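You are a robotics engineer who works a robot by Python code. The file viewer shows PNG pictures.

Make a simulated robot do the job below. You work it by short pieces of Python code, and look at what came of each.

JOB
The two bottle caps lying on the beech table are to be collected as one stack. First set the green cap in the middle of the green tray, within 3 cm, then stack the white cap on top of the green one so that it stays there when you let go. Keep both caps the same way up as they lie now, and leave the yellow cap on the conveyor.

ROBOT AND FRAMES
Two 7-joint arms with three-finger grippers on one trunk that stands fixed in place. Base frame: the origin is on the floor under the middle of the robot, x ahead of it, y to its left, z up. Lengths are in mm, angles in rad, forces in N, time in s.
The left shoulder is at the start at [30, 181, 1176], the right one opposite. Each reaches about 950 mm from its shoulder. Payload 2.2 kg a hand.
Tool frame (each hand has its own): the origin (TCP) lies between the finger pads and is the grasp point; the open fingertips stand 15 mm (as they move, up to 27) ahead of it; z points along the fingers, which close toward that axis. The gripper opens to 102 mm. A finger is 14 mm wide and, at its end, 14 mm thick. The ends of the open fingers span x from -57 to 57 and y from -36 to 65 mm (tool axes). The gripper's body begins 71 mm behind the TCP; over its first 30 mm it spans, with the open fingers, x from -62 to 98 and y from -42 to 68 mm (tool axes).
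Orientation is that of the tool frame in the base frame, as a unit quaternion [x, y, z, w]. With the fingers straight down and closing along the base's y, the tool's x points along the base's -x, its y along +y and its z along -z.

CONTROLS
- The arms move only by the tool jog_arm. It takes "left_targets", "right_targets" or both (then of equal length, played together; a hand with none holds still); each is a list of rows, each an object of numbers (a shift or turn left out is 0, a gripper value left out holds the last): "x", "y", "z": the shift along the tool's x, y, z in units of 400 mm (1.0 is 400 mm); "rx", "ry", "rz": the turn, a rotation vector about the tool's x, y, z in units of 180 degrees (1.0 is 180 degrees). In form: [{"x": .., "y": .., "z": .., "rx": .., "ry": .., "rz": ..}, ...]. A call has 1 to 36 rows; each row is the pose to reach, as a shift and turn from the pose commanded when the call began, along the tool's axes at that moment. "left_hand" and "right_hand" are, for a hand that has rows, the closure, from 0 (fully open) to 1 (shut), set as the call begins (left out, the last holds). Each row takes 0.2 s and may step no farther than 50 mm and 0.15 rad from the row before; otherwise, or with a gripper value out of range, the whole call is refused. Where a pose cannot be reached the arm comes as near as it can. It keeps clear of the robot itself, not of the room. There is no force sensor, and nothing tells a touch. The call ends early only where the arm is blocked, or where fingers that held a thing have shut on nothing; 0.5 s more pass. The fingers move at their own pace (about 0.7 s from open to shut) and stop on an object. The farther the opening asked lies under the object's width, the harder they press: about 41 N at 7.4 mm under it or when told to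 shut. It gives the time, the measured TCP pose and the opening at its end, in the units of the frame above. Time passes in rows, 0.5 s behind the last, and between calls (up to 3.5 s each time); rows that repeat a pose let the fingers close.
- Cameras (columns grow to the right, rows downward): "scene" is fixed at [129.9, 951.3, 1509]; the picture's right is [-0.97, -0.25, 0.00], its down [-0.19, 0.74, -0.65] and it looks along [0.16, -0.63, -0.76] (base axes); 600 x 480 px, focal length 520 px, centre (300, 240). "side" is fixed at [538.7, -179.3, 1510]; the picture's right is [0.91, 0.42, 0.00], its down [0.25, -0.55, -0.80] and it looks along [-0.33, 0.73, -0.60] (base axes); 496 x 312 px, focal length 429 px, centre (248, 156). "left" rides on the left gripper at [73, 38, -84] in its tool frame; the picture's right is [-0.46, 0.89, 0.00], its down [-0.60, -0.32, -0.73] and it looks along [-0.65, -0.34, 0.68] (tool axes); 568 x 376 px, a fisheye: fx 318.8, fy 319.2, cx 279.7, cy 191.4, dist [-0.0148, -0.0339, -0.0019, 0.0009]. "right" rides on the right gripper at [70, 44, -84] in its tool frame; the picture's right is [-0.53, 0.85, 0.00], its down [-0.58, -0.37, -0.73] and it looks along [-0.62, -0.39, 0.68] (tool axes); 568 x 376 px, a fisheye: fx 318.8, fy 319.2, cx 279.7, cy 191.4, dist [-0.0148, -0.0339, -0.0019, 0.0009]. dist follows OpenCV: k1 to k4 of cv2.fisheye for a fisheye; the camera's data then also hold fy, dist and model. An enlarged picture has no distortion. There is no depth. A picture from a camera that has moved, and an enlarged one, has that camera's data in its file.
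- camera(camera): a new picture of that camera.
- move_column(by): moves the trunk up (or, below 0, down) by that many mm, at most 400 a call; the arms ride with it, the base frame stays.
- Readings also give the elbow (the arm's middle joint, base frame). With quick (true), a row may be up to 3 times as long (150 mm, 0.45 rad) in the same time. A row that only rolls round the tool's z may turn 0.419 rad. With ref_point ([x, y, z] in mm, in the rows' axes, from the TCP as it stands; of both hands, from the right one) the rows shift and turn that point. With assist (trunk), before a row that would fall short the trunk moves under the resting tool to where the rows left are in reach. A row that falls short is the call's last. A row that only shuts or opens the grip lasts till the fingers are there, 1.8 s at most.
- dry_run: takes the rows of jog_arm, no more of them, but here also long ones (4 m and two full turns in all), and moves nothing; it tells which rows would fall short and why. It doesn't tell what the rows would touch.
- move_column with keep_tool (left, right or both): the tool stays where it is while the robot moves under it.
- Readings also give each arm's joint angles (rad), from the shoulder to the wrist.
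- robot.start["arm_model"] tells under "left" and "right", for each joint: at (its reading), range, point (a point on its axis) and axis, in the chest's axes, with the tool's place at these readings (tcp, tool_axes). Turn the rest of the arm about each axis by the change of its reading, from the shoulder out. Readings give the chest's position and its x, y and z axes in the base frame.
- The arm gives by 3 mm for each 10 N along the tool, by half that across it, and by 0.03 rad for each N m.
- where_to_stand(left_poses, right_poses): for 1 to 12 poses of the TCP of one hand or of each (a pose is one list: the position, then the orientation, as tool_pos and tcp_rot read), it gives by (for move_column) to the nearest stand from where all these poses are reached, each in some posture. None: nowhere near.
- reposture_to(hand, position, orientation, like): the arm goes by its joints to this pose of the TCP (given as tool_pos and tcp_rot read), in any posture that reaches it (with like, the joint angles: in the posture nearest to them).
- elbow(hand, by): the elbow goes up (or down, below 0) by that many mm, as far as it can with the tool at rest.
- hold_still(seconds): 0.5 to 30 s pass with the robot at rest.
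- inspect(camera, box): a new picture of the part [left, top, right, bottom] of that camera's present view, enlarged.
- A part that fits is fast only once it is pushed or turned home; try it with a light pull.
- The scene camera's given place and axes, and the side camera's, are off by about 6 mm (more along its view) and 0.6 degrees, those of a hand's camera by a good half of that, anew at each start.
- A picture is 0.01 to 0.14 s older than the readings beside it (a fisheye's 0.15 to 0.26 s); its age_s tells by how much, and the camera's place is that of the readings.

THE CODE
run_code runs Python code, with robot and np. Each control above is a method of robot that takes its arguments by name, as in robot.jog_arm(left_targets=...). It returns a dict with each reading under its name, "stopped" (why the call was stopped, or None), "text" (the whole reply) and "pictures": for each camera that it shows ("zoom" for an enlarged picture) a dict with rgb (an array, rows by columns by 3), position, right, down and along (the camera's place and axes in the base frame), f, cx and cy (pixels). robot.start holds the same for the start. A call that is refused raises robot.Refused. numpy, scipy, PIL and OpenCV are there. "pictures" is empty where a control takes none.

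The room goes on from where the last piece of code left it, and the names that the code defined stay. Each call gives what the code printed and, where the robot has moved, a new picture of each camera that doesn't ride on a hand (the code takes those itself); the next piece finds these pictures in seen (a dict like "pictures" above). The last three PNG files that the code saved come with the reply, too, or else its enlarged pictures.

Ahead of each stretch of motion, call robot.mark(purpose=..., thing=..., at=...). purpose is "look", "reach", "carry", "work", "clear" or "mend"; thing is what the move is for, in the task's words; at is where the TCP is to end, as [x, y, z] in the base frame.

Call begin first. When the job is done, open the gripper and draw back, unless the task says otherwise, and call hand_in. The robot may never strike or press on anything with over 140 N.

Request:
begin()

```text
The code runs in /workdir/runs/start0.
time: 0.0
left_tool_pos: [364.5, 484.6, 1008.3]
left_tcp_rot: [0.0, 1.0, -0.001, -0.001]
left_grip_width: 100.1
left_joint angles: [0.667, 0.192, 0.115, 1.943, -0.424, 0.714, -0.368]
left_elbow: [130.1, 373.7, 1478.8]
right_tool_pos: [495.1, 11.8, 945.3]
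right_tcp_rot: [0.0, 1.0, -0.001, 0.0]
right_grip_width: 99.4
right_joint angles: [-0.374, 0.756, 0.148, 1.745, -0.524, 0.693, 0.812]
right_elbow: [311.1, -156.6, 1422.0]
trunk travel left (down, up): [-260.0, 280.0]
chest position: [3.4, 1.0, 1173.8]
chest axes: [[1.0, 0.0, -0.0028], [0.0, 1.0, -0.0016], [0.0028, 0.0016, 1.0]]
at 0 s; pictures: scene, side
```

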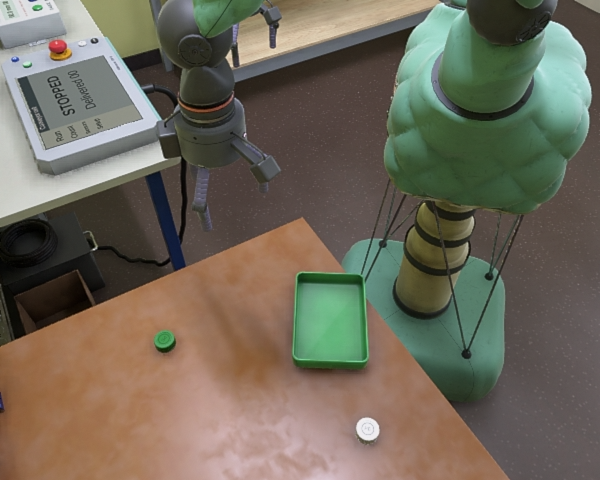

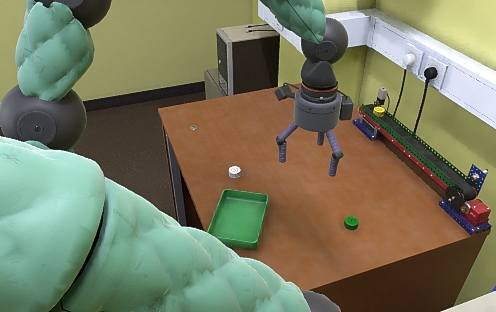

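```python
print(robot.start.keys())
for k,p in robot.start['pictures'].items():
    print(k,{a:b for a,b in p.items() if a!='rgb'})
print(robot.start['arm_model'])
from PIL import Image
def save(p,n):
    Image.fromarray(np.asarray(p['rgb']).astype('uint8')).save(n)
Z={}
for n,(c,b) in dict(sg=('scene',[135,315,195,365]),sw=('scene',[338,405,398,455]),st=('scene',[270,260,400,380])).items():
    r=robot.inspect(camera=c,box=b); Z[n]=r['pictures']['zoom']; save(Z[n],n+'.png')
    print(n,{a:b for a,b in Z[n].items() if a!='rgb'},Z[n]['rgb'].shape)
```

```text
dict_keys(['stopped', 'text', 'time', 'left_tool_pos', 'left_tcp_rot', 'left_grip_width', 'left_joint angles', 'left_elbow', 'right_tool_pos', 'right_tcp_rot', 'right_grip_width', 'right_joint angles', 'right_elbow', 'trunk travel left (down, up)', 'chest position', 'chest axes', 'pictures', 'arm_model'])
scene {'position': array([ 129.9,  951.3, 1509. ]), 'right': array([-0.9691, -0.2466,  0.    ]), 'down': array([-0.1882,  0.7397, -0.6461]), 'along': array([ 0.1593, -0.6261, -0.7633]), 'f': 519.6, 'cx': 300.0, 'cy': 240.0, 'age_s': 0.118}
right {'position': array([ 425.1,   54.8, 1028.7]), 'right': array([ 5.348e-01,  8.450e-01, -8.000e-04]), 'down': array([ 0.5772, -0.3646,  0.7307]), 'along': array([ 0.6172, -0.3913, -0.6826]), 'f': 318.8, 'cx': 279.7, 'cy': 191.4, 'fy': 319.2, 'dist': array([-0.0148, -0.0339, -0.0019,  0.0009]), 'model': 'fisheye', 'age_s': 0.223}
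left {'position': array([ 290.6,  521.1, 1092. ]), 'right': array([ 0.4654,  0.8851, -0.003 ]), 'down': array([ 0.6061, -0.3162,  0.7298]), 'along': array([ 0.645 , -0.3416, -0.6836]), 'f': 318.8, 'cx': 279.7, 'cy': 191.4, 'fy': 319.2, 'dist': array([-0.0148, -0.0339, -0.0019,  0.0009]), 'model': 'fisheye', 'age_s': 0.207}
side {'position': array([ 538.7, -179.3, 1510. ]), 'right': array([0.9087, 0.4175, 0.    ]), 'down': array([ 0.2506, -0.5454, -0.7998]), 'along': array([-0.3339,  0.7268, -0.6002]), 'f': 428.6, 'cx': 248.0, 'cy': 156.0, 'age_s': 0.12}
{'left': {'at': [0.66584, 0.19164, 0.11606, 1.9429, -0.42377, 0.71297, -0.36792], 'range': [[-2.25147, 2.25147], [-1.46608, 2.05949], [-0.45379, 1.65806], [0.03491, 2.56563], [-2.86234, 2.86234], [-2.00713, 2.00713], [-3.00197, 3.00197]], 'point': [[27.2, 122.1, -155.7], [26.7, 179.3, 1.7], [54.3, 262.7, 167.0], [127.0, 373.7, 304.5], [213.6, 423.8, 244.0], [357.8, 479.5, 67.0], [358.1, 479.7, -3.0]], 'axis': [[-0.0026, 0.3414, 0.9399], [-0.617, 0.7392, -0.2702], [-0.617, 0.7392, -0.2702], [-0.617, 0.7392, -0.2702], [-0.6137, -0.237, 0.7531], [-0.3598, 0.933, 0.0005], [-0.0045, -0.0022, 1.0]], 'slides': [False, False, False, False, False, False, False], 'tcp': [358.8, 480.0, -161.5], 'tool_axes': [[-1.0, -0.0001, -0.0045], [-0.0001, 1.0, 0.0022], [0.0045, 0.0022, -1.0]]}, 'right': {'at': [-0.37333, 0.75503, 0.14905, 1.74481, -0.5236, 0.69272, 0.81245], 'range': [[-2.25147, 2.25147], [-1.46608, 2.05949], [-0.45379, 1.65806], [0.03491, 2.56563], [-2.86234, 2.86234], [-2.00713, 2.00713], [-3.00197, 3.00197]], 'point': [[27.2, -125.5, -156.1], [26.7, -183.2, 1.1], [145.8, -186.2, 145.5], [304.4, -157.4, 248.1], [384.5, -100.7, 184.5], [488.5, 8.7, 4.4], [488.8, 8.9, -65.6]], 'axis': [[0.0026, 0.3444, -0.9388], [-0.3655, 0.8742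, 0.3197], [-0.3655, 0.8742, 0.3197], [-0.3655, 0.8742, 0.3197], [0.4427, 0.4654, -0.7665], [-0.7259, 0.6878, -0.0016], [0.0044, 0.0023, -1.0]], 'slides': [False, False, False, False, False, False, False], 'tcp': [489.5, 9.3, -224.1], 'tool_axes': [[-1.0, 0.0, -0.0044], [0.0, 1.0, 0.0023], [0.0044, 0.0023, -1.0]]}}
sg {'position': array([ 129.9,  951.3, 1509. ]), 'right': array([-0.9691, -0.2466,  0.    ]), 'down': array([-0.1882,  0.7397, -0.6461]), 'along': array([ 0.1593, -0.6261, -0.7633]), 'f': 4987.9, 'cx': 1596.0, 'cy': -720.0, 'age_s': 0.118} (480, 600, 3)
sw {'position': array([ 129.9,  951.3, 1509. ]), 'right': array([-0.9691, -0.2466,  0.    ]), 'down': array([-0.1882,  0.7397, -0.6461]), 'along': array([ 0.1593, -0.6261, -0.7633]), 'f': 4987.9, 'cx': -352.8, 'cy': -1584.0, 'age_s': 0.118} (480, 600, 3)
st {'position': array([ 129.9,  951.3, 1509. ]), 'right': array([-0.9691, -0.2466,  0.    ]), 'down': array([-0.1882,  0.7397, -0.6461]), 'along': array([ 0.1593, -0.6261, -0.7633]), 'f': 2078.3, 'cx': 160.0, 'cy': -80.0, 'age_s': 0.118} (480, 600, 3)
at 0 s; pictures: sg.png, sw.png, st.png
```

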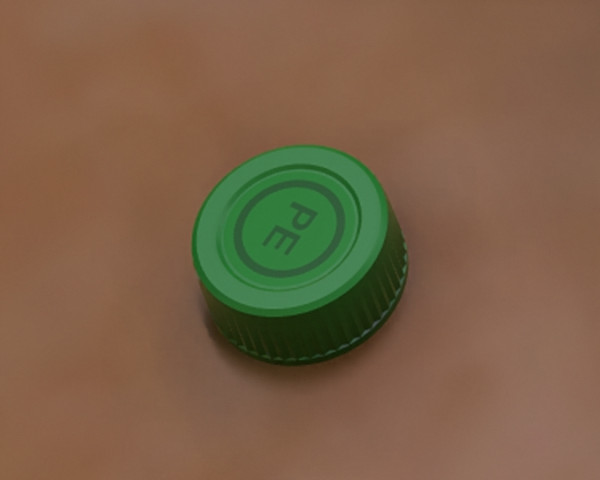

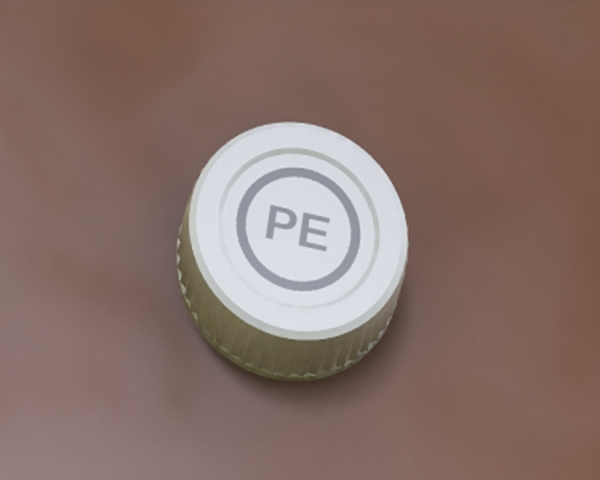

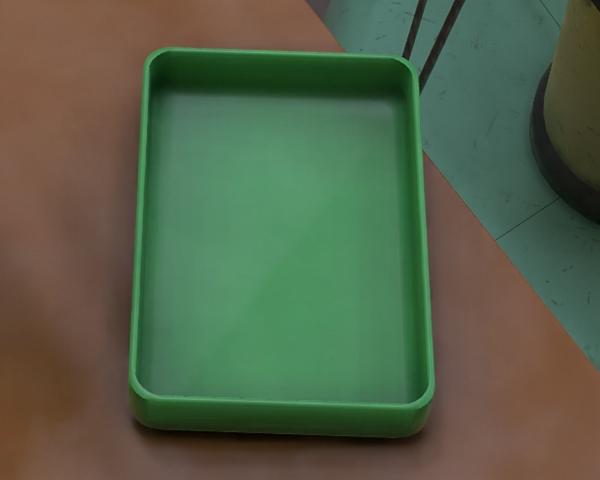

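```python
for n,(c,b) in dict(dg=('side',[321,203,381,241]),dw=('side',[205,153,265,191]),dt=('side',[180,180,300,256])).items():
    r=robot.inspect(camera=c,box=b); Z[n]=r['pictures']['zoom']; save(Z[n],n+'.png')
    print(n,{a:b for a,b in Z[n].items() if a!='rgb'},Z[n]['rgb'].shape)
```

```text
dg {'position': array([ 538.7, -179.3, 1510. ]), 'right': array([0.9087, 0.4175, 0.    ]), 'down': array([ 0.2506, -0.5454, -0.7998]), 'along': array([-0.3339,  0.7268, -0.6002]), 'f': 3519.1, 'cx': -597.7, 'cy': -385.9, 'age_s': 0.12} (312, 496, 3)
dw {'position': array([ 538.7, -179.3, 1510. ]), 'right': array([0.9087, 0.4175, 0.    ]), 'down': array([ 0.2506, -0.5454, -0.7998]), 'along': array([-0.3339,  0.7268, -0.6002]), 'f': 3519.1, 'cx': 354.7, 'cy': 24.6, 'age_s': 0.12} (312, 496, 3)
dt {'position': array([ 538.7, -179.3, 1510. ]), 'right': array([0.9087, 0.4175, 0.    ]), 'down': array([ 0.2506, -0.5454, -0.7998]), 'along': array([-0.3339,  0.7268, -0.6002]), 'f': 1759.5, 'cx': 280.8, 'cy': -98.5, 'age_s': 0.12} (312, 496, 3)
at 0 s; pictures: dg.png, dw.png, dt.png
```

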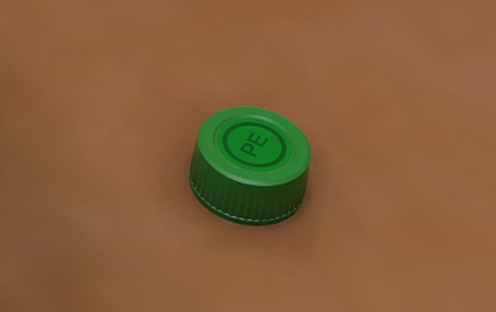

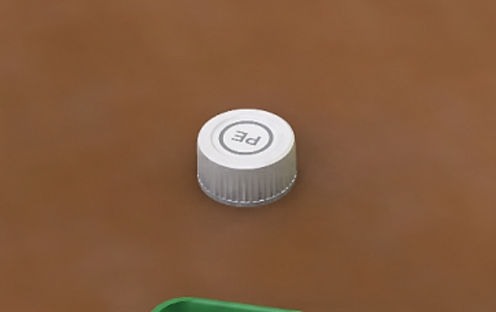

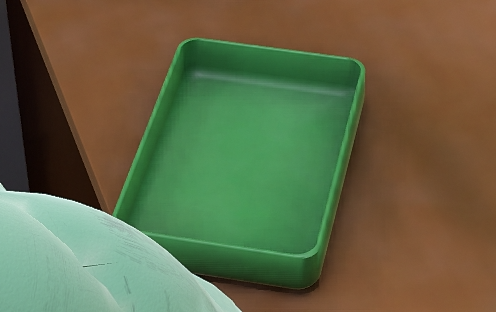

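```python
L0=robot.camera(camera='left')['pictures']['left']; save(L0,'l0.png')
R0=robot.camera(camera='right')['pictures']['right']; save(R0,'r0.png')
```

```text
at 0 s; pictures: l0.png, r0.png
```

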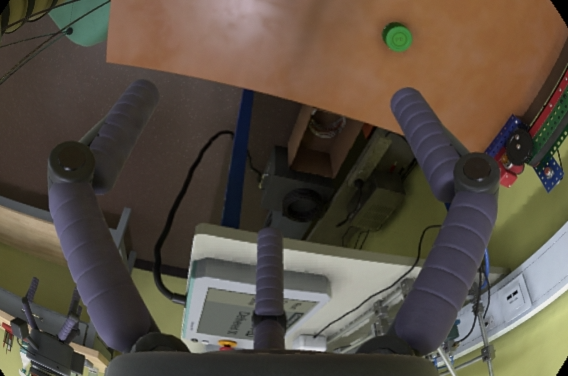

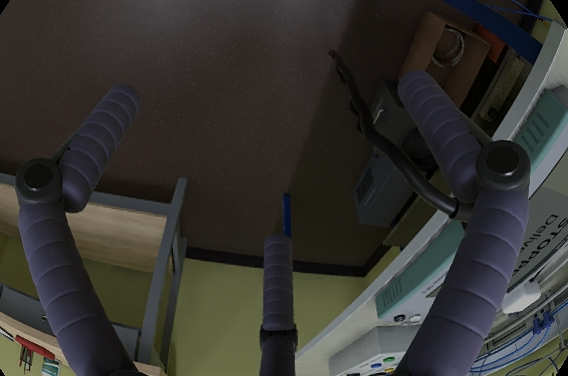

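```python
import cv2
from scipy.spatial.transform import Rotation as Rot
from scipy.optimize import least_squares
def ray(p,u,v):
    if p.get('model')=='fisheye':
        K=np.array([[p['f'],0,p['cx']],[0,p['fy'],p['cy']],[0,0,1]])
        x,y=cv2.fisheye.undistortPoints(np.array([[[u,v]]],float),K,np.array(p['dist']))[0,0]
    else: x,y=(u-p['cx'])/p['f'],(v-p['cy'])/p['f']
    d=p['right']*x+p['down']*y+p['along']; return np.array(p['position']),d/np.linalg.norm(d)
def tri(*rs):
    A=sum(np.eye(3)-np.outer(d,d) for o,d in rs); b=sum((np.eye(3)-np.outer(d,d))@o for o,d in rs)
    P=np.linalg.solve(A,b); return P.round(1),[round(float(np.linalg.norm(np.cross(P-o,d))),1) for o,d in rs]
def atz(p,u,v,z):
    o,d=ray(p,u,v); return o+d*(z-o[2])/d[2]
def proj(p,P):
    Q=np.atleast_2d(P)-p['position']; c=np.c_[Q@p['right'],Q@p['down'],Q@p['along']]
    if p.get('model')=='fisheye':
        K=np.array([[p['f'],0,p['cx']],[0,p['fy'],p['cy']],[0,0,1]])
        return cv2.fisheye.distortPoints((c[:,:2]/c[:,2:])[None],K,np.array(p['dist']))[0]
    return c[:,:2]/c[:,2:]*p['f']+[p['cx'],p['cy']]
print('green',tri(ray(Z['sg'],289,229),ray(Z['dg'],254,144)))
print('white',tri(ray(Z['sw'],298,229),ray(Z['dw'],246,137)))
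print('green+L',tri(ray(Z['sg'],289,229),ray(Z['dg'],254,144),ray(L0,399,39)))
# tray rim corners
for a,b in [((152,54),(314,254)),((134,395),(361,63)),((428,400),(184,42))]:
    print(tri(ray(Z['st'],*a),ray(Z['dt'],*b)))
r=robot.inspect(camera='left',box=[360,8,436,68]); Z['lg']=r['pictures']['zoom']; save(Z['lg'],'lg.png');print({a:b for a,b in Z['lg'].items() if a!='rgb'})
r=robot.inspect(camera='scene',box=[150,110,300,240]); Z['sh']=r['pictures']['zoom']; save(Z['sh'],'sh.png')
r=robot.inspect(camera='side',box=[230,80,390,185]); Z['dh']=r['pictures']['zoom']; save(Z['dh'],'dh.png')
```

```text
green (array([454.7, 595.9, 758.2]), [5.0, 5.0])
white (array([107.4, 659.3, 755.9]), [4.6, 4.6])
green+L (array([453.3, 593.1, 755.9]), [2.5, 8.1, 6.3])
(array([274. , 425.4, 772.6]), [6.5, 6.5])
(array([238.3, 584.3, 769.5]), [4.4, 4.4])
(array([127. , 557.8, 767.9]), [4.9, 4.9])
{'position': array([ 290.6,  521.1, 1092. ]), 'right': array([ 0.4654,  0.8851, -0.003 ]), 'down': array([ 0.6061, -0.3162,  0.7298]), 'along': array([ 0.645 , -0.3416, -0.6836]), 'f': 1585.2, 'cx': -432.9, 'cy': 1202.0, 'age_s': 0.207}
at 0 s; pictures: lg.png, sh.png, dh.png
```

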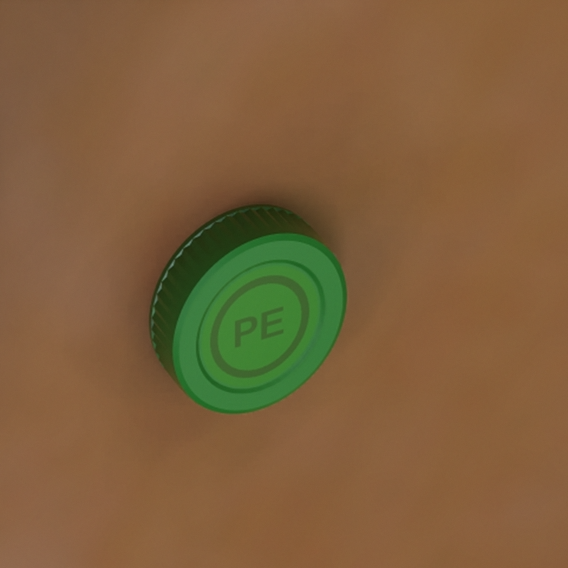

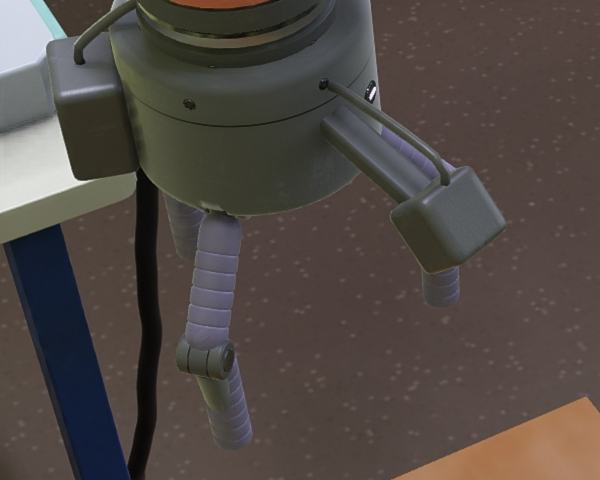

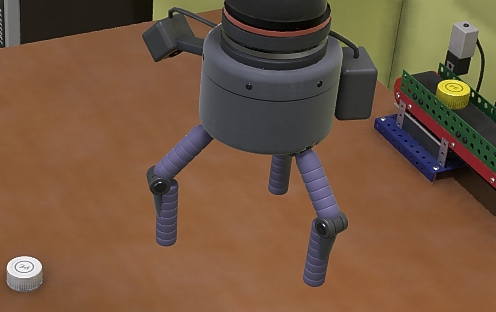

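```python
def circ(c,r,n=90):
    t=np.linspace(0,2*np.pi,n,endpoint=False); return np.c_[c[0]+r*np.cos(t),c[1]+r*np.sin(t),np.full(n,c[2])]
def rad(p,c_uv,pts,z):
    c=atz(p,*c_uv,z); return c,[round(float(np.linalg.norm(atz(p,*q,z)-c)),2) for q in pts]
print(rad(Z['sg'],(289,229),[(192,245),(388,215),(300,145),(280,317),(233,235),(345,222)],757))
print(rad(Z['sw'],(298,229),[(189,225),(408,235),(292,122),(303,340),(236,229),(360,229)],757))
print(rad(Z['dg'],(254,144),[(197,140),(311,152),(250,106),(260,186)],757))
print(rad(Z['dw'],(246,137),[(197,140),(295,140),(246,109),(246,169)],757))
print(rad(Z['lg'],(259,326),[(172,355),(347,293),(285,233),(232,413)],757))
for n,c,q in [('sg',(289,229),(315,362)),('sw',(298,229),(283,381)),('dg',(254,144),(243,224)),('dw',(246,137),(247,207)),('lg',(259,326),(190,240))]:
    C=atz(Z[n],*c,757)
    print(n,[(h,round(float(np.linalg.norm((atz(Z[n],*q,757-h)-C)[:2])),1)) for h in (13,14,15,16,17,18)])
print(tri(ray(Z['sg'],289,229),ray(Z['dg'],254,144),ray(Z['lg'],259,326)))
Rd=Rot.from_euler('z',10,degrees=True)*Rot.from_quat([0,1,0,0]); q=Rd.as_quat().tolist()
print(robot.where_to_stand(left_poses=[[454,594,770]+q,[454,594,850]+q,[200,491,772]+q,[200,491,860]+q,[107,659,770]+q,[107,659,860]+q])['text'])
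```

```text
(array([450.1649743 , 594.27921629, 757.        ]), [16.24, 16.64, 16.35, 16.73, 9.39, 9.41])
(array([103.11600556, 657.91963718, 757.        ]), [16.43, 16.55, 16.43, 16.57, 9.36, 9.36])
(array([459.0360727, 599.9131003, 757.       ]), [16.71, 16.58, 15.96, 17.15])
(array([112.75195978, 658.82401543, 757.        ]), [16.78, 16.86, 15.46, 17.29])
(array([448.58594357, 588.65986505, 757.        ]), [16.29, 16.08, 15.99, 16.14])
sg [(13, 18.8), (14, 18.2), (15, 17.6), (16, 17.0), (17, 16.4), (18, 15.9)]
sw [(13, 18.3), (14, 18.0), (15, 17.6), (16, 17.3), (17, 16.9), (18, 16.6)]
dg [(13, 20.6), (14, 19.6), (15, 18.6), (16, 17.6), (17, 16.6), (18, 15.6)]
dw [(13, 21.7), (14, 20.5), (15, 19.3), (16, 18.1), (17, 16.9), (18, 15.7)]
lg [(13, 17.3), (14, 16.8), (15, 16.4), (16, 15.9), (17, 15.5), (18, 15.0)]
(array([453.5, 593.3, 756.1]), [2.7, 7.8, 5.7])
by: -100.0
at 0 s; pictures: scene, side
```

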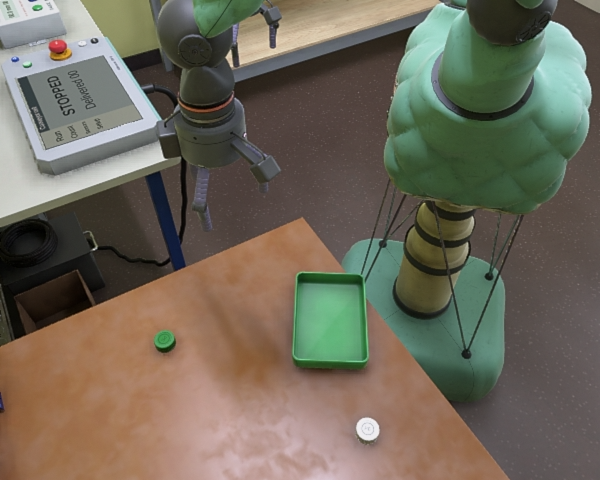

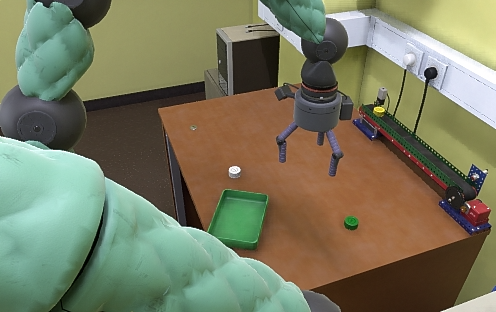

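```python
for P in [[454,594,780],[454,594,850],[200,491,782],[200,491,860],[107,659,780],[107,659,860]]:
    print(P,robot.where_to_stand(left_poses=[P+q])['text'])
state=dict(p=np.array(robot.start['left_tool_pos'],float),R=Rot.from_quat(robot.start['left_tcp_rot']))
def rows_for(poses,p0=None,R0=None):
    p0=state['p'] if p0 is None else p0; R0=state['R'] if R0 is None else R0
    out=[]
    for p,R in poses:
        d=R0.inv().apply(np.array(p,float)-p0)/400; w=(R0.inv()*R).as_rotvec()/np.pi
        out.append(dict(x=float(d[0]),y=float(d[1]),z=float(d[2]),rx=float(w[0]),ry=float(w[1]),rz=float(w[2])))
    return out
path=[[452,592,830],[452,592,780],[452,592,850],[200,491,850],[200,491,782],[200,491,850],[107,659,850],[107,659,780],[107,659,860],[200,491,860],[200,491,800]]
print(robot.dry_run(left_targets=rows_for([(p,Rd) for p in path]))['text'])
S0=robot.start['pictures']['scene']
print('white table corner',tri(ray(S0,180,160),ray(L0,197,226)))
print('pendant',tri(ray(S0,42,165),ray(L0,328,285)))
for uv in [(180,160),(110,40),(165,125),(105,38)]: print(uv,[atz(S0,*uv,z).round() for z in (750,800,850)])
```

```text
[454, 594, 780] by: -100.0
[454, 594, 850] by: -100.0
[200, 491, 782] by: 0.0
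[200, 491, 860] by: 0.0
[107, 659, 780] by: 0.0
[107, 659, 860] by: 0.0
every row is in reach
white table corner (array([557.9, 242.3, 819.2]), [0.5, 0.5])
pendant (array([787.2, 353.3, 843.6]), [6.3, 6.3])
(180, 160) [array([601., 170., 750.]), array([570., 222., 800.]), array([539., 273., 850.])]
(110, 40) [array([ 994., -259.,  750.]), array([ 937., -179.,  800.]), array([ 880., -100.,  850.])]
(165, 125) [array([684.,  63., 750.]), array([647., 122., 800.]), array([611., 180., 850.])]
(105, 38) [array([1013., -266.,  750.]), array([ 955., -185.,  800.]), array([ 897., -105.,  850.])]
at 0 s; pictures: scene, side
```

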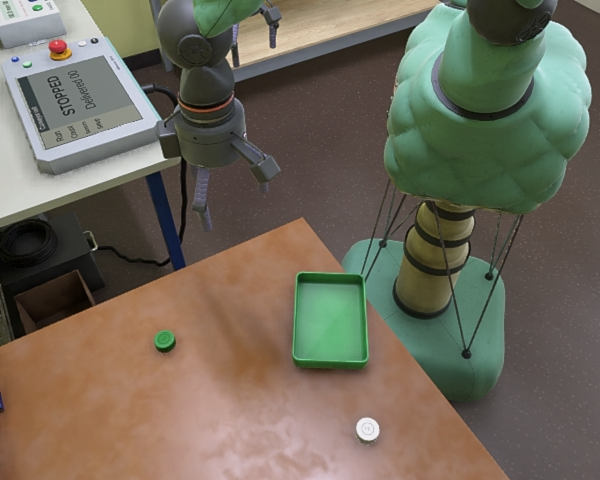

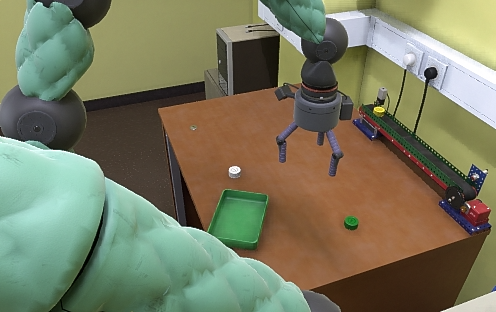

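```python
from scipy.spatial.transform import Slerp
def spline_path(pts,step=35,blend=40):
    # polyline with rounded corners, resampled with eased ends
    pts=[np.array(p,float) for p in pts]; D=[pts[0]]
    for i in range(1,len(pts)-1):
        a,b,c=pts[i-1],pts[i],pts[i+1]
        la,lc=np.linalg.norm(b-a),np.linalg.norm(c-b)
        s=b+(a-b)/la*min(blend,la*0.5); e=b+(c-b)/lc*min(blend,lc*0.5)
        for t in np.linspace(0,1,15): D.append((1-t)**2*s+2*t*(1-t)*b+t*t*e)
    D.append(pts[-1]); D=np.array(D)
    s=np.r_[0,np.cumsum(np.linalg.norm(np.diff(D,axis=0),axis=1))]
    n=max(2,int(np.ceil(s[-1]*1.35/step)))
    t=np.arange(1,n+1)/n; u=0.3*t+0.7*(3*t*t-2*t**3)
    return np.array([np.interp(u*s[-1],s,D[:,k]) for k in range(3)]).T,u
def plan(pts,R=None,step=35,blend=40):
    R=state['R'] if R is None else R
    P,u=spline_path([state['p']]+list(pts),step,blend)
    sl=Slerp([0,1],Rot.concatenate([state['R'],R]))
    return [(p,sl(min(1,x))) for p,x in zip(P,u)]
for e in ([452,592,775],[465,605,765]):
    print(robot.dry_run(left_targets=rows_for(plan([[e[0],e[1],890],e],Rd)))['text'])
```

```text
every row is in reach
every row is in reach
at 0 s; pictures: scene, side
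```

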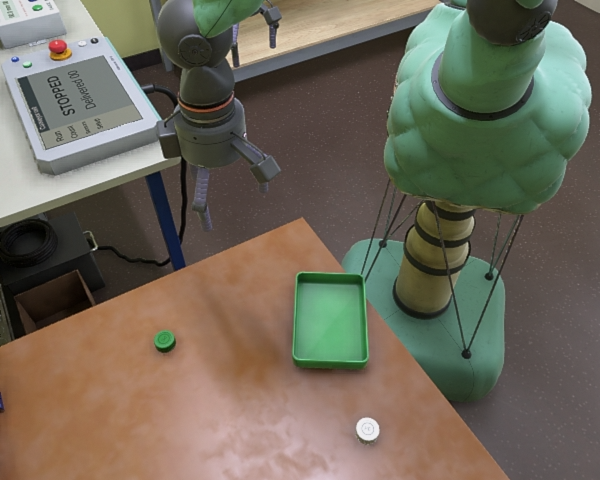

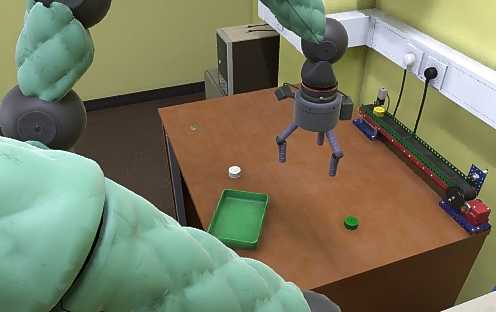

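```python
def show(r):
    print({k:r[k] for k in ('stopped','time','left_tool_pos','left_tcp_rot','left_grip_width','left_joint angles','chest position')})
def go(poses,hand=None):
    kw=dict(left_targets=rows_for(poses))
    if hand is not None: kw['left_hand']=hand
    r=robot.jog_arm(**kw)
    state['p']=np.array(poses[-1][0],float); state['R']=poses[-1][1]; state['r']=r
    show(r); return r
def zoom(cam,P,half,name):
    p=robot.camera(camera=cam)['pictures'][cam]
    u,v=proj(p,P)[0]; H,W=p['rgb'].shape[:2]
    hy=half*H/W if cam!='left' else half
    b=[int(max(0,u-half)),int(max(0,v-hy)),int(min(W,u+half)),int(min(H,v+hy))]
    Z[name]=robot.inspect(camera=cam,box=b)['pictures']['zoom']; save(Z[name],name+'.png'); return p
robot.mark(purpose='reach',thing='green cap',at=[452,592,812])
r1=go(plan([[452,592,880],[452,592,812]],Rd,step=42,blend=60),hand=0.42)
L1=robot.camera(camera='left')['pictures']['left']; save(L1,'l1.png')
zoom('scene',[452,592,785],50,'s1'); zoom('side',[452,592,785],42,'d1');
```

```text
{'stopped': None, 'time': 3.3, 'left_tool_pos': [451.6, 589.5, 812.5], 'left_tcp_rot': [-0.088, 0.996, 0.0, -0.001], 'left_grip_width': 56.3, 'left_joint angles': [0.794, 0.81, 0.119, 1.344, -0.405, 0.653, -0.321], 'chest position': [3.9, 3.0, 1174.9]}
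at 3 s; pictures: scene, side, l1.png, s1.png, d1.png
```

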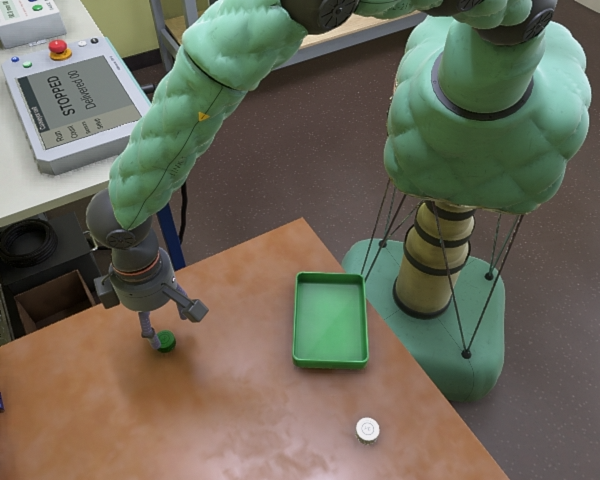

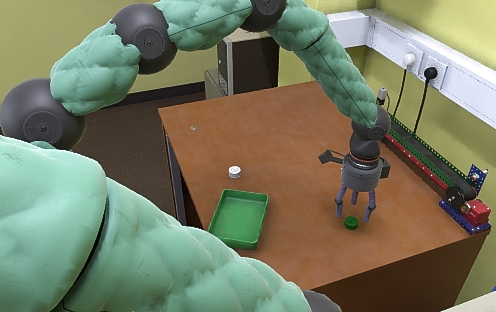

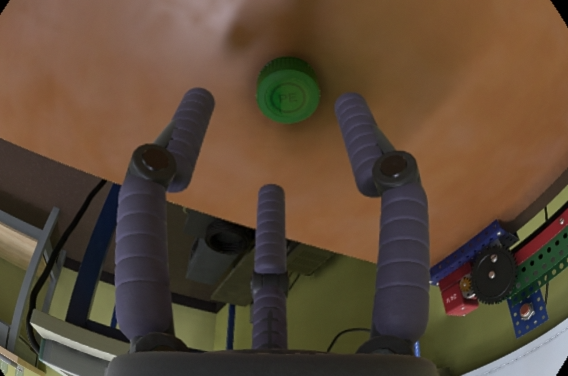

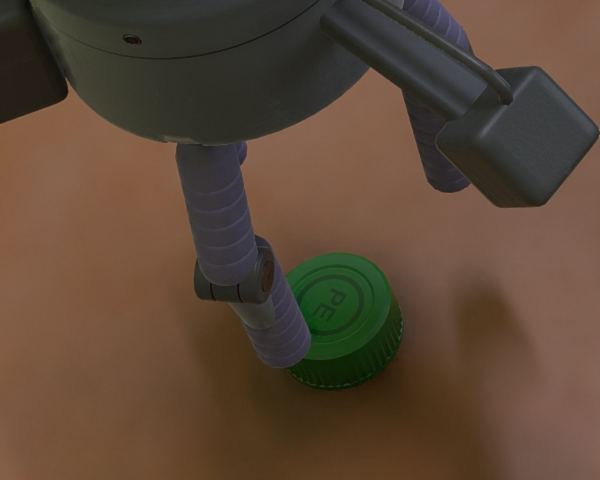

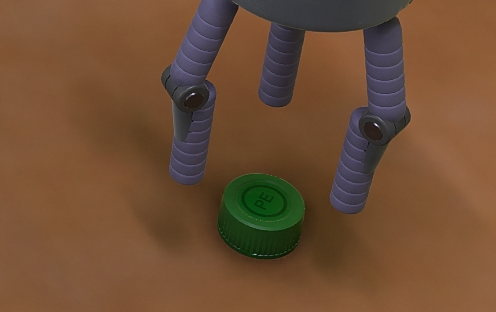

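```python
Z['l1z']=robot.inspect(camera='left',box=[170,40,390,230])['pictures']['zoom']; save(Z['l1z'],'l1z.png')
Z['l1c']=robot.inspect(camera='left',box=[243,45,333,135])['pictures']['zoom']; save(Z['l1c'],'l1c.png')
print({a:b for a,b in Z['l1z'].items() if a!='rgb'},Z['l1z']['rgb'].shape)
def tips(r,ahead):
    p=np.array(r['left_tool_pos']);R=Rot.from_quat(r['left_tcp_rot']); rr=r['left_grip_width']/2+7
    return np.array([p+R.apply([rr*np.cos(a),rr*np.sin(a),ahead]) for a in np.radians([90,-30,210])])
T=tips(r1,25);print(T)
for n in ('s1','d1','l1z'): print(n,proj(Z[n],T).round(1))
print(tri(ray(Z['s1'],285,348),ray(Z['d1'],275,98)))
print(tri(ray(Z['s1'],449,175),ray(Z['d1'],186,175)))
print(tri(ray(Z['s1'],329,305),ray(Z['d1'],264,201)))
print(tri(ray(Z['lg'],259,326),ray(L1,289,98)))
```

```text
{'position': array([373.8, 614.6, 897.5]), 'right': array([ 0.3019,  0.9534, -0.0026]), 'down': array([ 0.6521, -0.2045,  0.73  ]), 'along': array([ 0.6955, -0.2221, -0.6834]), 'f': 717.9, 'cx': 283.0, 'cy': 433.5, 'age_s': 0.177} (568, 568, 3)
[[445.38706071 624.1010656  787.50623789]
 [424.66259945 566.85544074 787.55760863]
 [484.60090413 577.5302905  787.43630352]]
s1 [[275.4 349.4]
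 [436.3 181.6]
 [213.8 167.7]]
d1 [[256.4 100. ]
 [170.5 174.5]
 [325.6 202.3]]
l1z [[463.9 225.7]
 [105.9 212.2]
 [275.8 431.2]]
(array([447.8, 624.6, 788.4]), [5.0, 5.0])
(array([426.4, 565.7, 788.6]), [4.7, 4.7])
(array([454.8, 595.8, 758. ]), [4.9, 4.9])
(array([457.1, 591.9, 744.5]), [2.4, 2.4])
at 3 s; pictures: l1z.png, l1c.png
```

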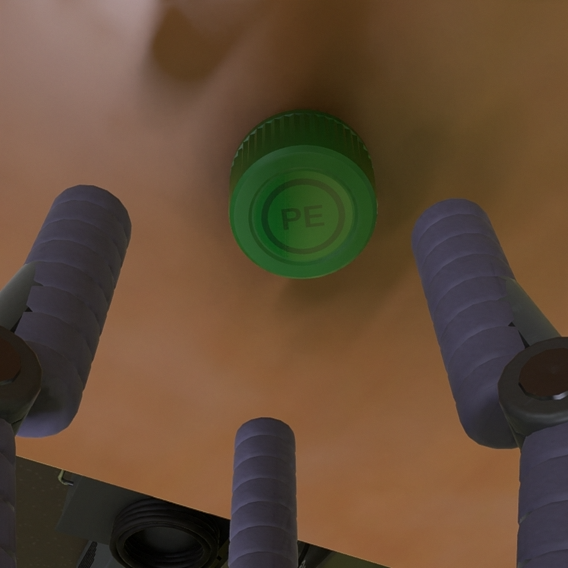

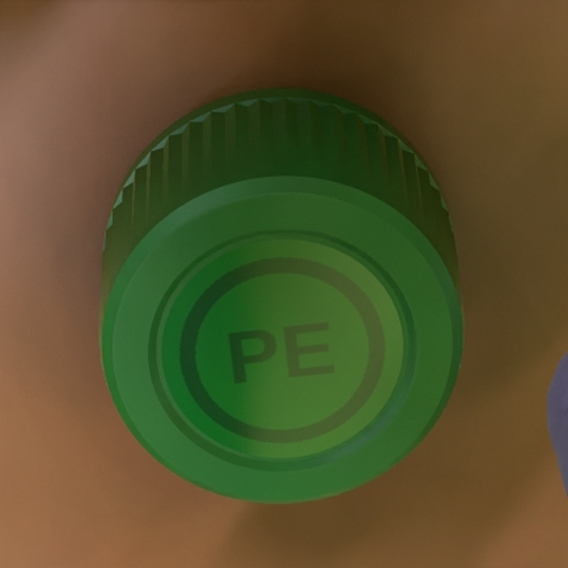

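```python
from scipy.ndimage import map_coordinates,gaussian_filter
def ring_pts(p,uv,z,rr=(6.5,10.5),skip=None):
    # midline of printed dark ring, found along radial lines
    g=gaussian_filter(np.asarray(p['rgb'])[...,1].astype(float),1.0)
    c=atz(p,*uv,z); out=[]
    for a in np.linspace(0,2*np.pi,60,endpoint=False):
        s=np.linspace(rr[0],rr[1],121); U=proj(p,c+np.c_[s*np.cos(a),s*np.sin(a),0*s])
        I=map_coordinates(g,[U[:,1],U[:,0]],order=1); d=np.gradient(I)
        k=int(round(1.35/(s[1]-s[0]))); sc=d[k:]-d[:-k]; i=int(np.argmax(sc))
        out.append((U[i]+U[i+k])/2)
    return np.array(out)
def fit_ring(p,U,z):
    X=np.array([atz(p,*u,z) for u in U])
    f=lambda v:np.hypot(X[:,0]-v[0],X[:,1]-v[1])-v[2]
    s=least_squares(f,[*X[:,:2].mean(0),8.7],loss='soft_l1',f_scale=0.05)
    return s.x,np.median(abs(s.fun))
def ring_pos(p,U,z,R0):
    v,e=fit_ring(p,U,z); o=np.array(p['position']); return o+(np.array([v[0],v[1],z])-o)*R0/v[2]
UU={}
for n,uv in dict(sg=(289,229),sw=(298,229),dg=(254,144),dw=(246,137),lg=(259,326),l1c=(282,352)).items():
    UU[n]=ring_pts(Z[n],uv,757); print(n,fit_ring(Z[n],UU[n],757))
def corr(p,r,x):
    R=Rot.from_quat(r['left_tcp_rot']); dR=Rot.from_rotvec(R.apply(x[3:6])); o=dict(p)
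    o['position']=np.array(p['position'])+R.apply(x[:3])
    for k in('right','down','along'): o[k]=dR.apply(p[k])
    return o
obs=np.array([[451,232],[92,216],[265,437]])
def res(x):
    C=x[6:9]; e=[x[:3]/2.5,x[3:6]/0.005]
    e.append((proj(corr(Z['l1z'],r1,x),tips(r1,24.5))-obs).ravel()/3)
    e.append((ring_pos(corr(Z['l1c'],r1,x),UU['l1c'],757,8.7)-C)/[0.5,0.5,1.5])
    e.append((ring_pos(corr(Z['lg'],robot.start,x),UU['lg'],757,8.7)-C)/[2,2,4])
    return np.concatenate(e)
s=least_squares(res,[0,0,0,0,0,0,453,595,757],x_scale=[1,1,1,.003,.003,.003,1,1,1],diff_step=None,jac='3-point');print(s.x.round(4),s.fun.round(1))
```

```text
sg (array([450.23837764, 594.11018727,   8.65946009]), np.float64(0.017891647260792176))
sw (array([103.14958942, 657.83102323,   8.63109692]), np.float64(0.018417061929947742))
dg (array([459.03005301, 599.82210261,   8.61157103]), np.float64(0.03391511823353888))
dw (array([112.71994093, 658.55468076,   8.59289254]), np.float64(0.04115575719349085))
lg (array([448.78866743, 588.60673115,   8.45357362]), np.float64(0.016330190550629453))
l1c (array([452.81799031, 593.73496234,   8.38394216]), np.float64(0.015307927558652956))
[-4.578000e-01  1.730800e+00  5.701000e-01 -3.100000e-03 -1.700000e-03
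 -1.600000e-03  4.560224e+02  5.952512e+02  7.506974e+02] [-0.2  0.7  0.2 -0.6 -0.3 -0.3  0.1 -0.3 -0.1  0.6  0.1 -0.4  0.2  0.2
  0.3 -0.9 -0.8 -0.8]
at 3 s; pictures: none, as the robot has not moved
```

```python
def overlay(p,curves,name,scale=2,gain=1.6):
    im=np.clip(np.asarray(p['rgb']).astype(float)*gain,0,255).astype('uint8'); im=cv2.resize(im,None,fx=scale,fy=scale,interpolation=cv2.INTER_CUBIC)
    for C in curves:
        for u,v in proj(p,C): cv2.circle(im,(int(round((u+.5)*scale)),int(round((v+.5)*scale))),1,(255,255,0),-1)
    Image.fromarray(im).save(name)
T=tips(r1,25)
C0=np.array([452.8,595.5,757])
for n,cn in (('s1','sg'),('d1','dg')):
    v,_=fit_ring(Z[cn],UU[cn],757); off=np.array([v[0],v[1],757])-C0
    overlay(Z[n],[circ(t+off,7,30) for t in T]+[circ(C0+off,8.6,30),circ(C0+off-[0,0,16.5],16.8,50)],n+'o.png')
overlay(corr(Z['l1z'],r1,s.x),[circ(t,7,30) for t in T]+[circ(t+[0,0,20],7,30) for t in T]+[circ(C0,8.55,30)],'l1o.png')
```

```text
at 3 s; pictures: s1o.png, d1o.png, l1o.png
```

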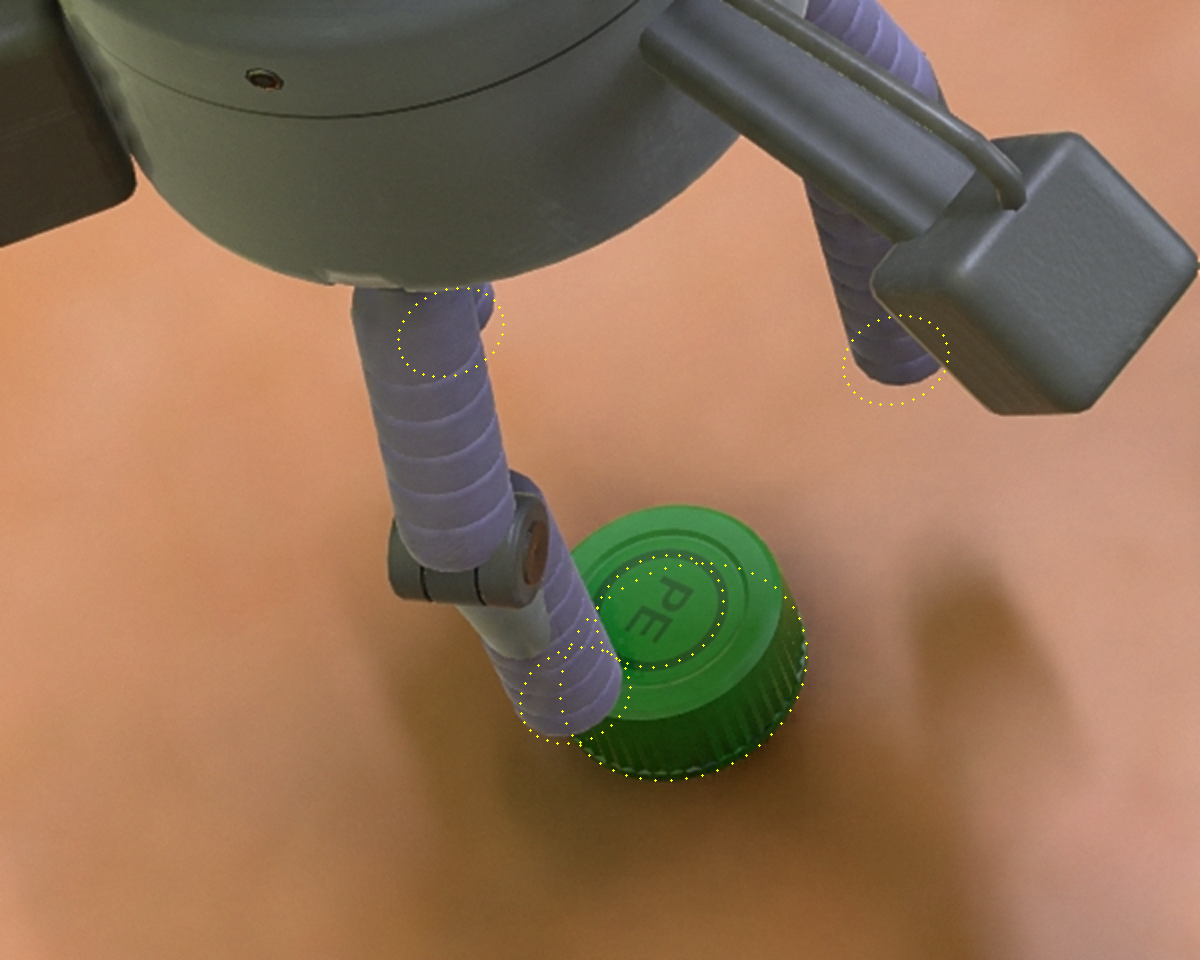

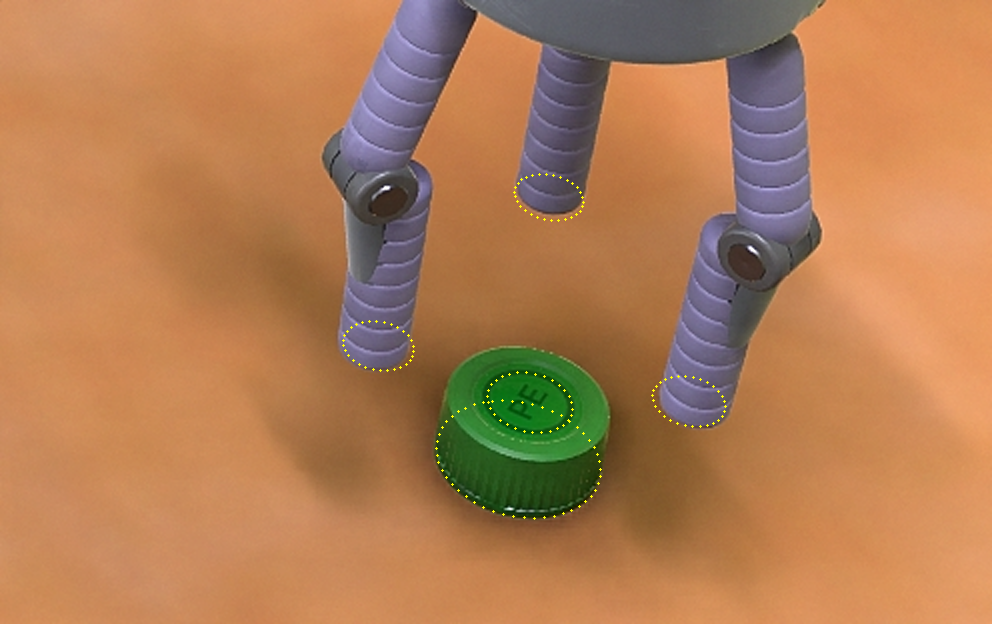

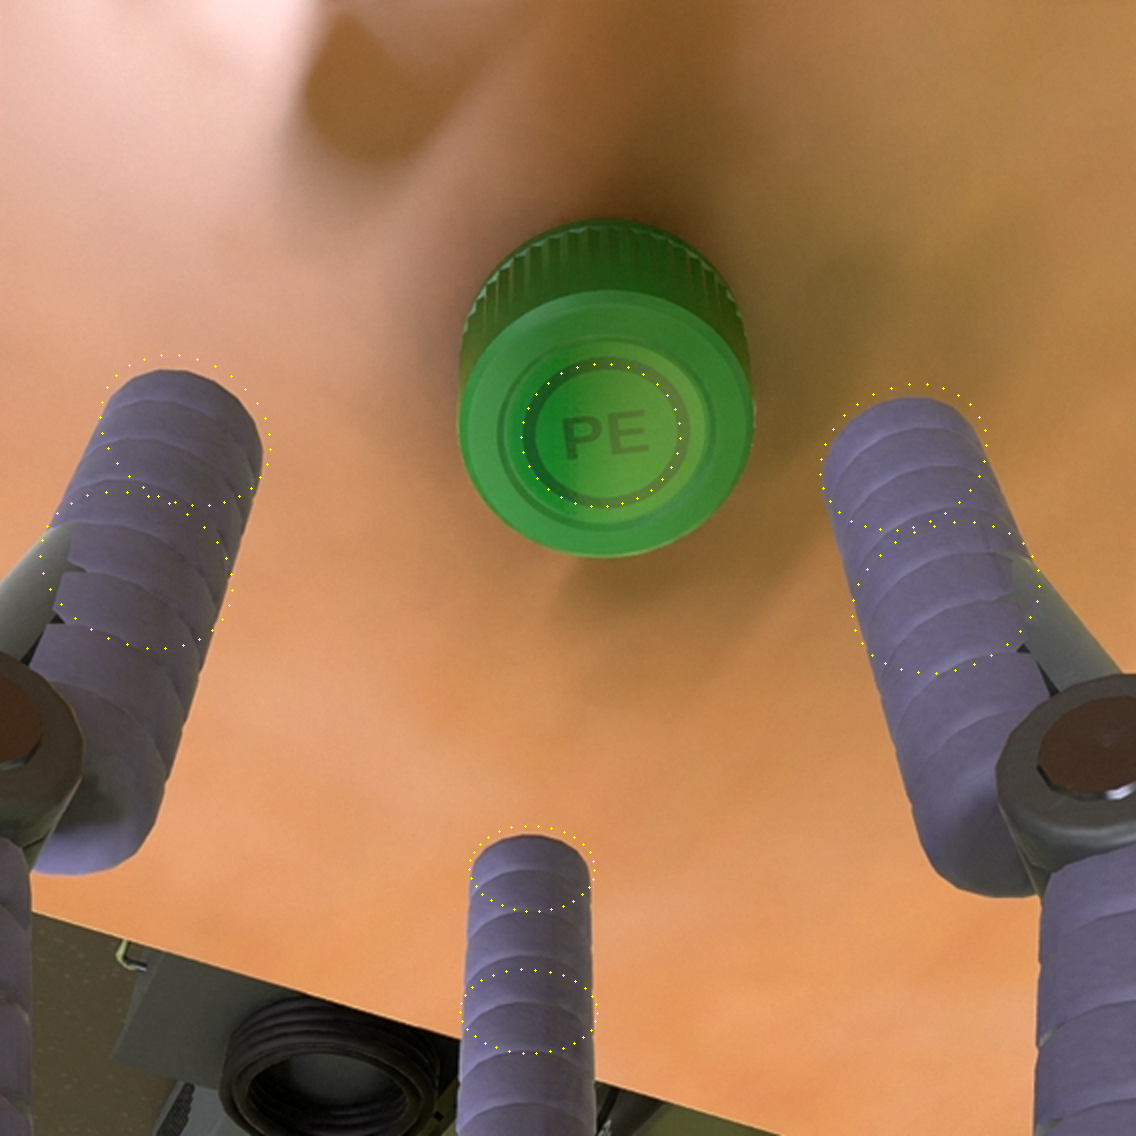

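```python
hx=s.x[:6].copy()
G=[453.5,597.3,769.5]
robot.mark(purpose='reach',thing='green cap',at=G)
r2=go(plan([[G[0],G[1],790],G],step=20,blend=10))
r3=go([(state['p'],state['R'])],hand=0.72)
Z['l3']=robot.inspect(camera='left',box=[190,70,370,230])['pictures']['zoom']; save(Z['l3'],'l3.png')
zoom('side',[452,592,765],42,'d3');
```

```text
{'stopped': None, 'time': 4.5, 'left_tool_pos': [454.1, 594.6, 770.8], 'left_tcp_rot': [-0.088, 0.996, 0.0, -0.001], 'left_grip_width': 56.3, 'left_joint angles': [0.815, 0.913, 0.12, 1.255, -0.407, 0.634, -0.335], 'chest position': [3.9, 3.1, 1174.9]}
{'stopped': None, 'time': 6.3, 'left_tool_pos': [454.0, 595.1, 770.6], 'left_tcp_rot': [-0.088, 0.996, -0.001, 0.002], 'left_grip_width': 30.4, 'left_joint angles': [0.817, 0.911, 0.12, 1.258, -0.403, 0.627, -0.34], 'chest position': [3.9, 3.1, 1174.9]}
at 6 s; pictures: scene, side, l3.png, d3.png
```

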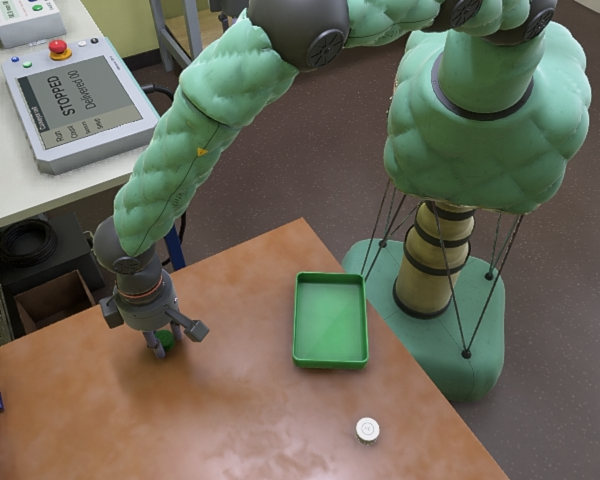

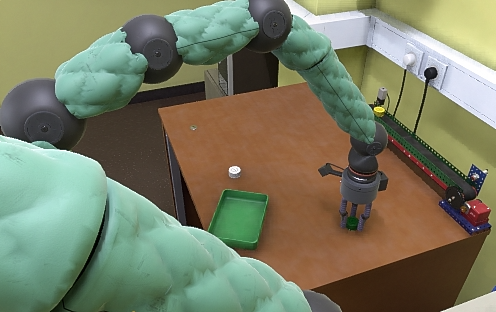

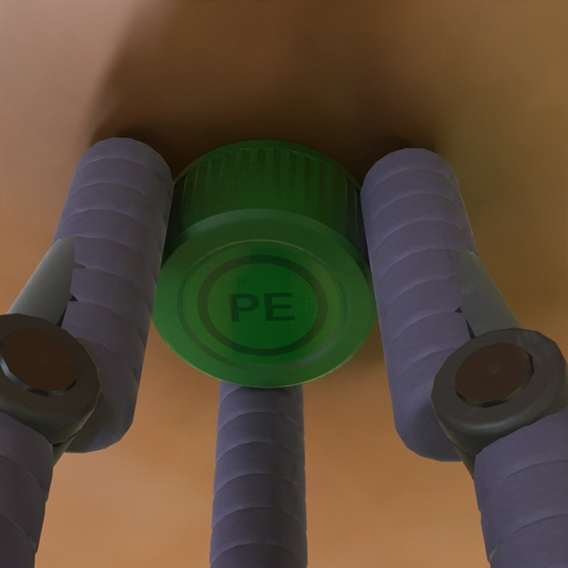

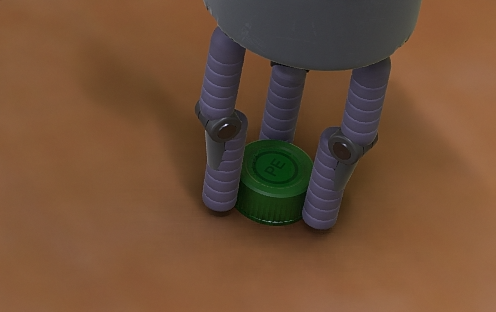

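```python
UU['l3']=ring_pts(Z['l3'],(262,307),757)
def in_tool(P,r): return Rot.from_quat(r['left_tcp_rot']).inv().apply(P-np.array(r['left_tool_pos']))
for nm,x in (('raw',np.zeros(6)),('corr',hx)):
    P=ring_pos(corr(Z['l3'],r3,x),UU['l3'],757,8.55); print(nm,P,in_tool(P,r3),ring_pos(corr(Z['l1c'],r1,x),UU['l1c'],757,8.55))
E=[atz(Z['st'],*uv,770) for uv in [(283,51),(283,405),(136,220),(428,230)]]
print(np.round(E,1))
Cn=[atz(Z['st'],*uv,770) for uv in [(152,54),(134,395),(428,400),(411,62)]]; print(np.round(Cn,1),np.mean(Cn,0))
print('rim inner',atz(Z['st'],283,56,770),[atz(Z['st'],283,97,z).round(1) for z in (739,742,745)])
print('rim outer near',atz(Z['st'],283,405,770),[atz(Z['st'],283,435,z).round(1) for z in (737,739,742)])
print('rim inner',atz(Z['dt'],272,51,770),[atz(Z['dt'],272,85,z).round(1) for z in (739,742,745)])
Z['t2']=robot.inspect(camera='side',box=[215,184,275,222])['pictures']['zoom']; save(Z['t2'],'t2.png')
Z['t3']=robot.inspect(camera='scene',box=[285,262,375,334])['pictures']['zoom']; save(Z['t3'],'t3.png')
```

```text
raw [454.9365066  593.35559765 753.64729535] [-0.5515544  -1.84182943 16.95929336] [454.38307231 593.32169576 754.21716511]
corr [455.23566399 595.60974958 753.08135548] [-1.23916507  0.32627213 17.52277467] [454.71894025 595.71788034 753.67515237]
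[[212.7 405.3 770. ]
 [176.8 572.9 770. ]
 [253.6 505.7 770. ]
 [135.3 480.6 770. ]]
[[268.4 421.2 770. ]
 [234.1 583.  770. ]
 [122.5 556.9 770. ]
 [156.8 397.3 770. ]] [195.45344194 489.58186451 770.        ]
rim inner [212.12254971 407.9616299  770.        ] [array([210.7, 407.7, 739. ]), array([210.4, 409.8, 742. ]), array([210.1, 412. , 745. ])]
rim outer near [176.81263571 572.8768446  770.        ] [array([176.1, 568.9, 737. ]), array([176. , 569.9, 739. ]), array([175.8, 571.4, 742. ])]
rim inner [187.44645643 572.01210712 770.        ] [array([186.5, 573.9, 739. ]), array([187.8, 571. , 742. ]), array([189.2, 568. , 745. ])]
at 6 s; pictures: t2.png, t3.png
```

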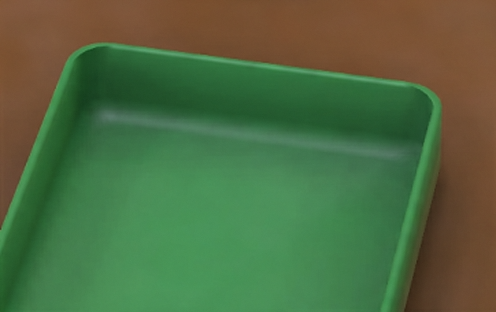

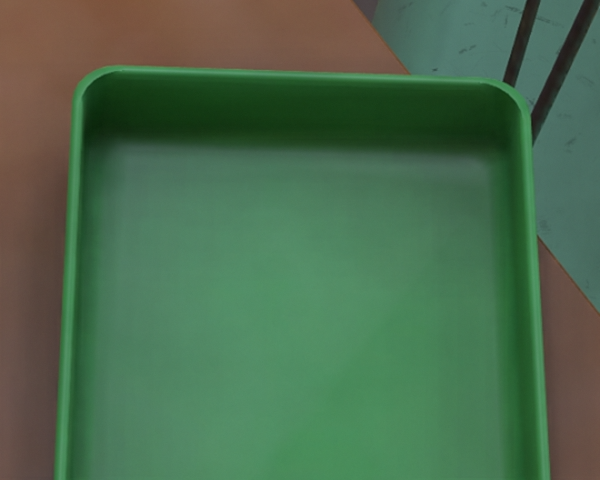

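```python
robot.mark(purpose='carry',thing='green cap',at=[199.5,491,773])
pl=plan([[G[0],G[1],840],[199.5,492,840],[199.5,492,783]],step=40,blend=40)
print(len(pl),robot.dry_run(left_targets=rows_for(pl))['text'])
r4=go(pl)
Z['l4']=robot.inspect(camera='left',box=[190,70,370,230])['pictures']['zoom']; save(Z['l4'],'l4.png')
zoom('side',[200,491,765],42,'d4'); zoom('scene',[200,491,765],50,'s4')
UU['l4']=ring_pts(Z['l4'],(262,307),767)
P=ring_pos(corr(Z['l4'],r4,hx),UU['l4'],767,8.55); print(P,in_tool(P,r4))
```

```text
13 every row is in reach
{'stopped': None, 'time': 9.5, 'left_tool_pos': [198.4, 489.1, 785.5], 'left_tcp_rot': [-0.088, 0.996, 0.001, 0.0], 'left_grip_width': 30.4, 'left_joint angles': [1.119, 0.202, 0.756, 1.791, -1.134, 0.166, 0.162], 'chest position': [1.9, 2.7, 1174.7]}
[200.81188851 488.36277621 767.46156643] [-2.24208545 -1.18463809 18.03650399]
at 10 s; pictures: scene, side, l4.png, d4.png, s4.png
```

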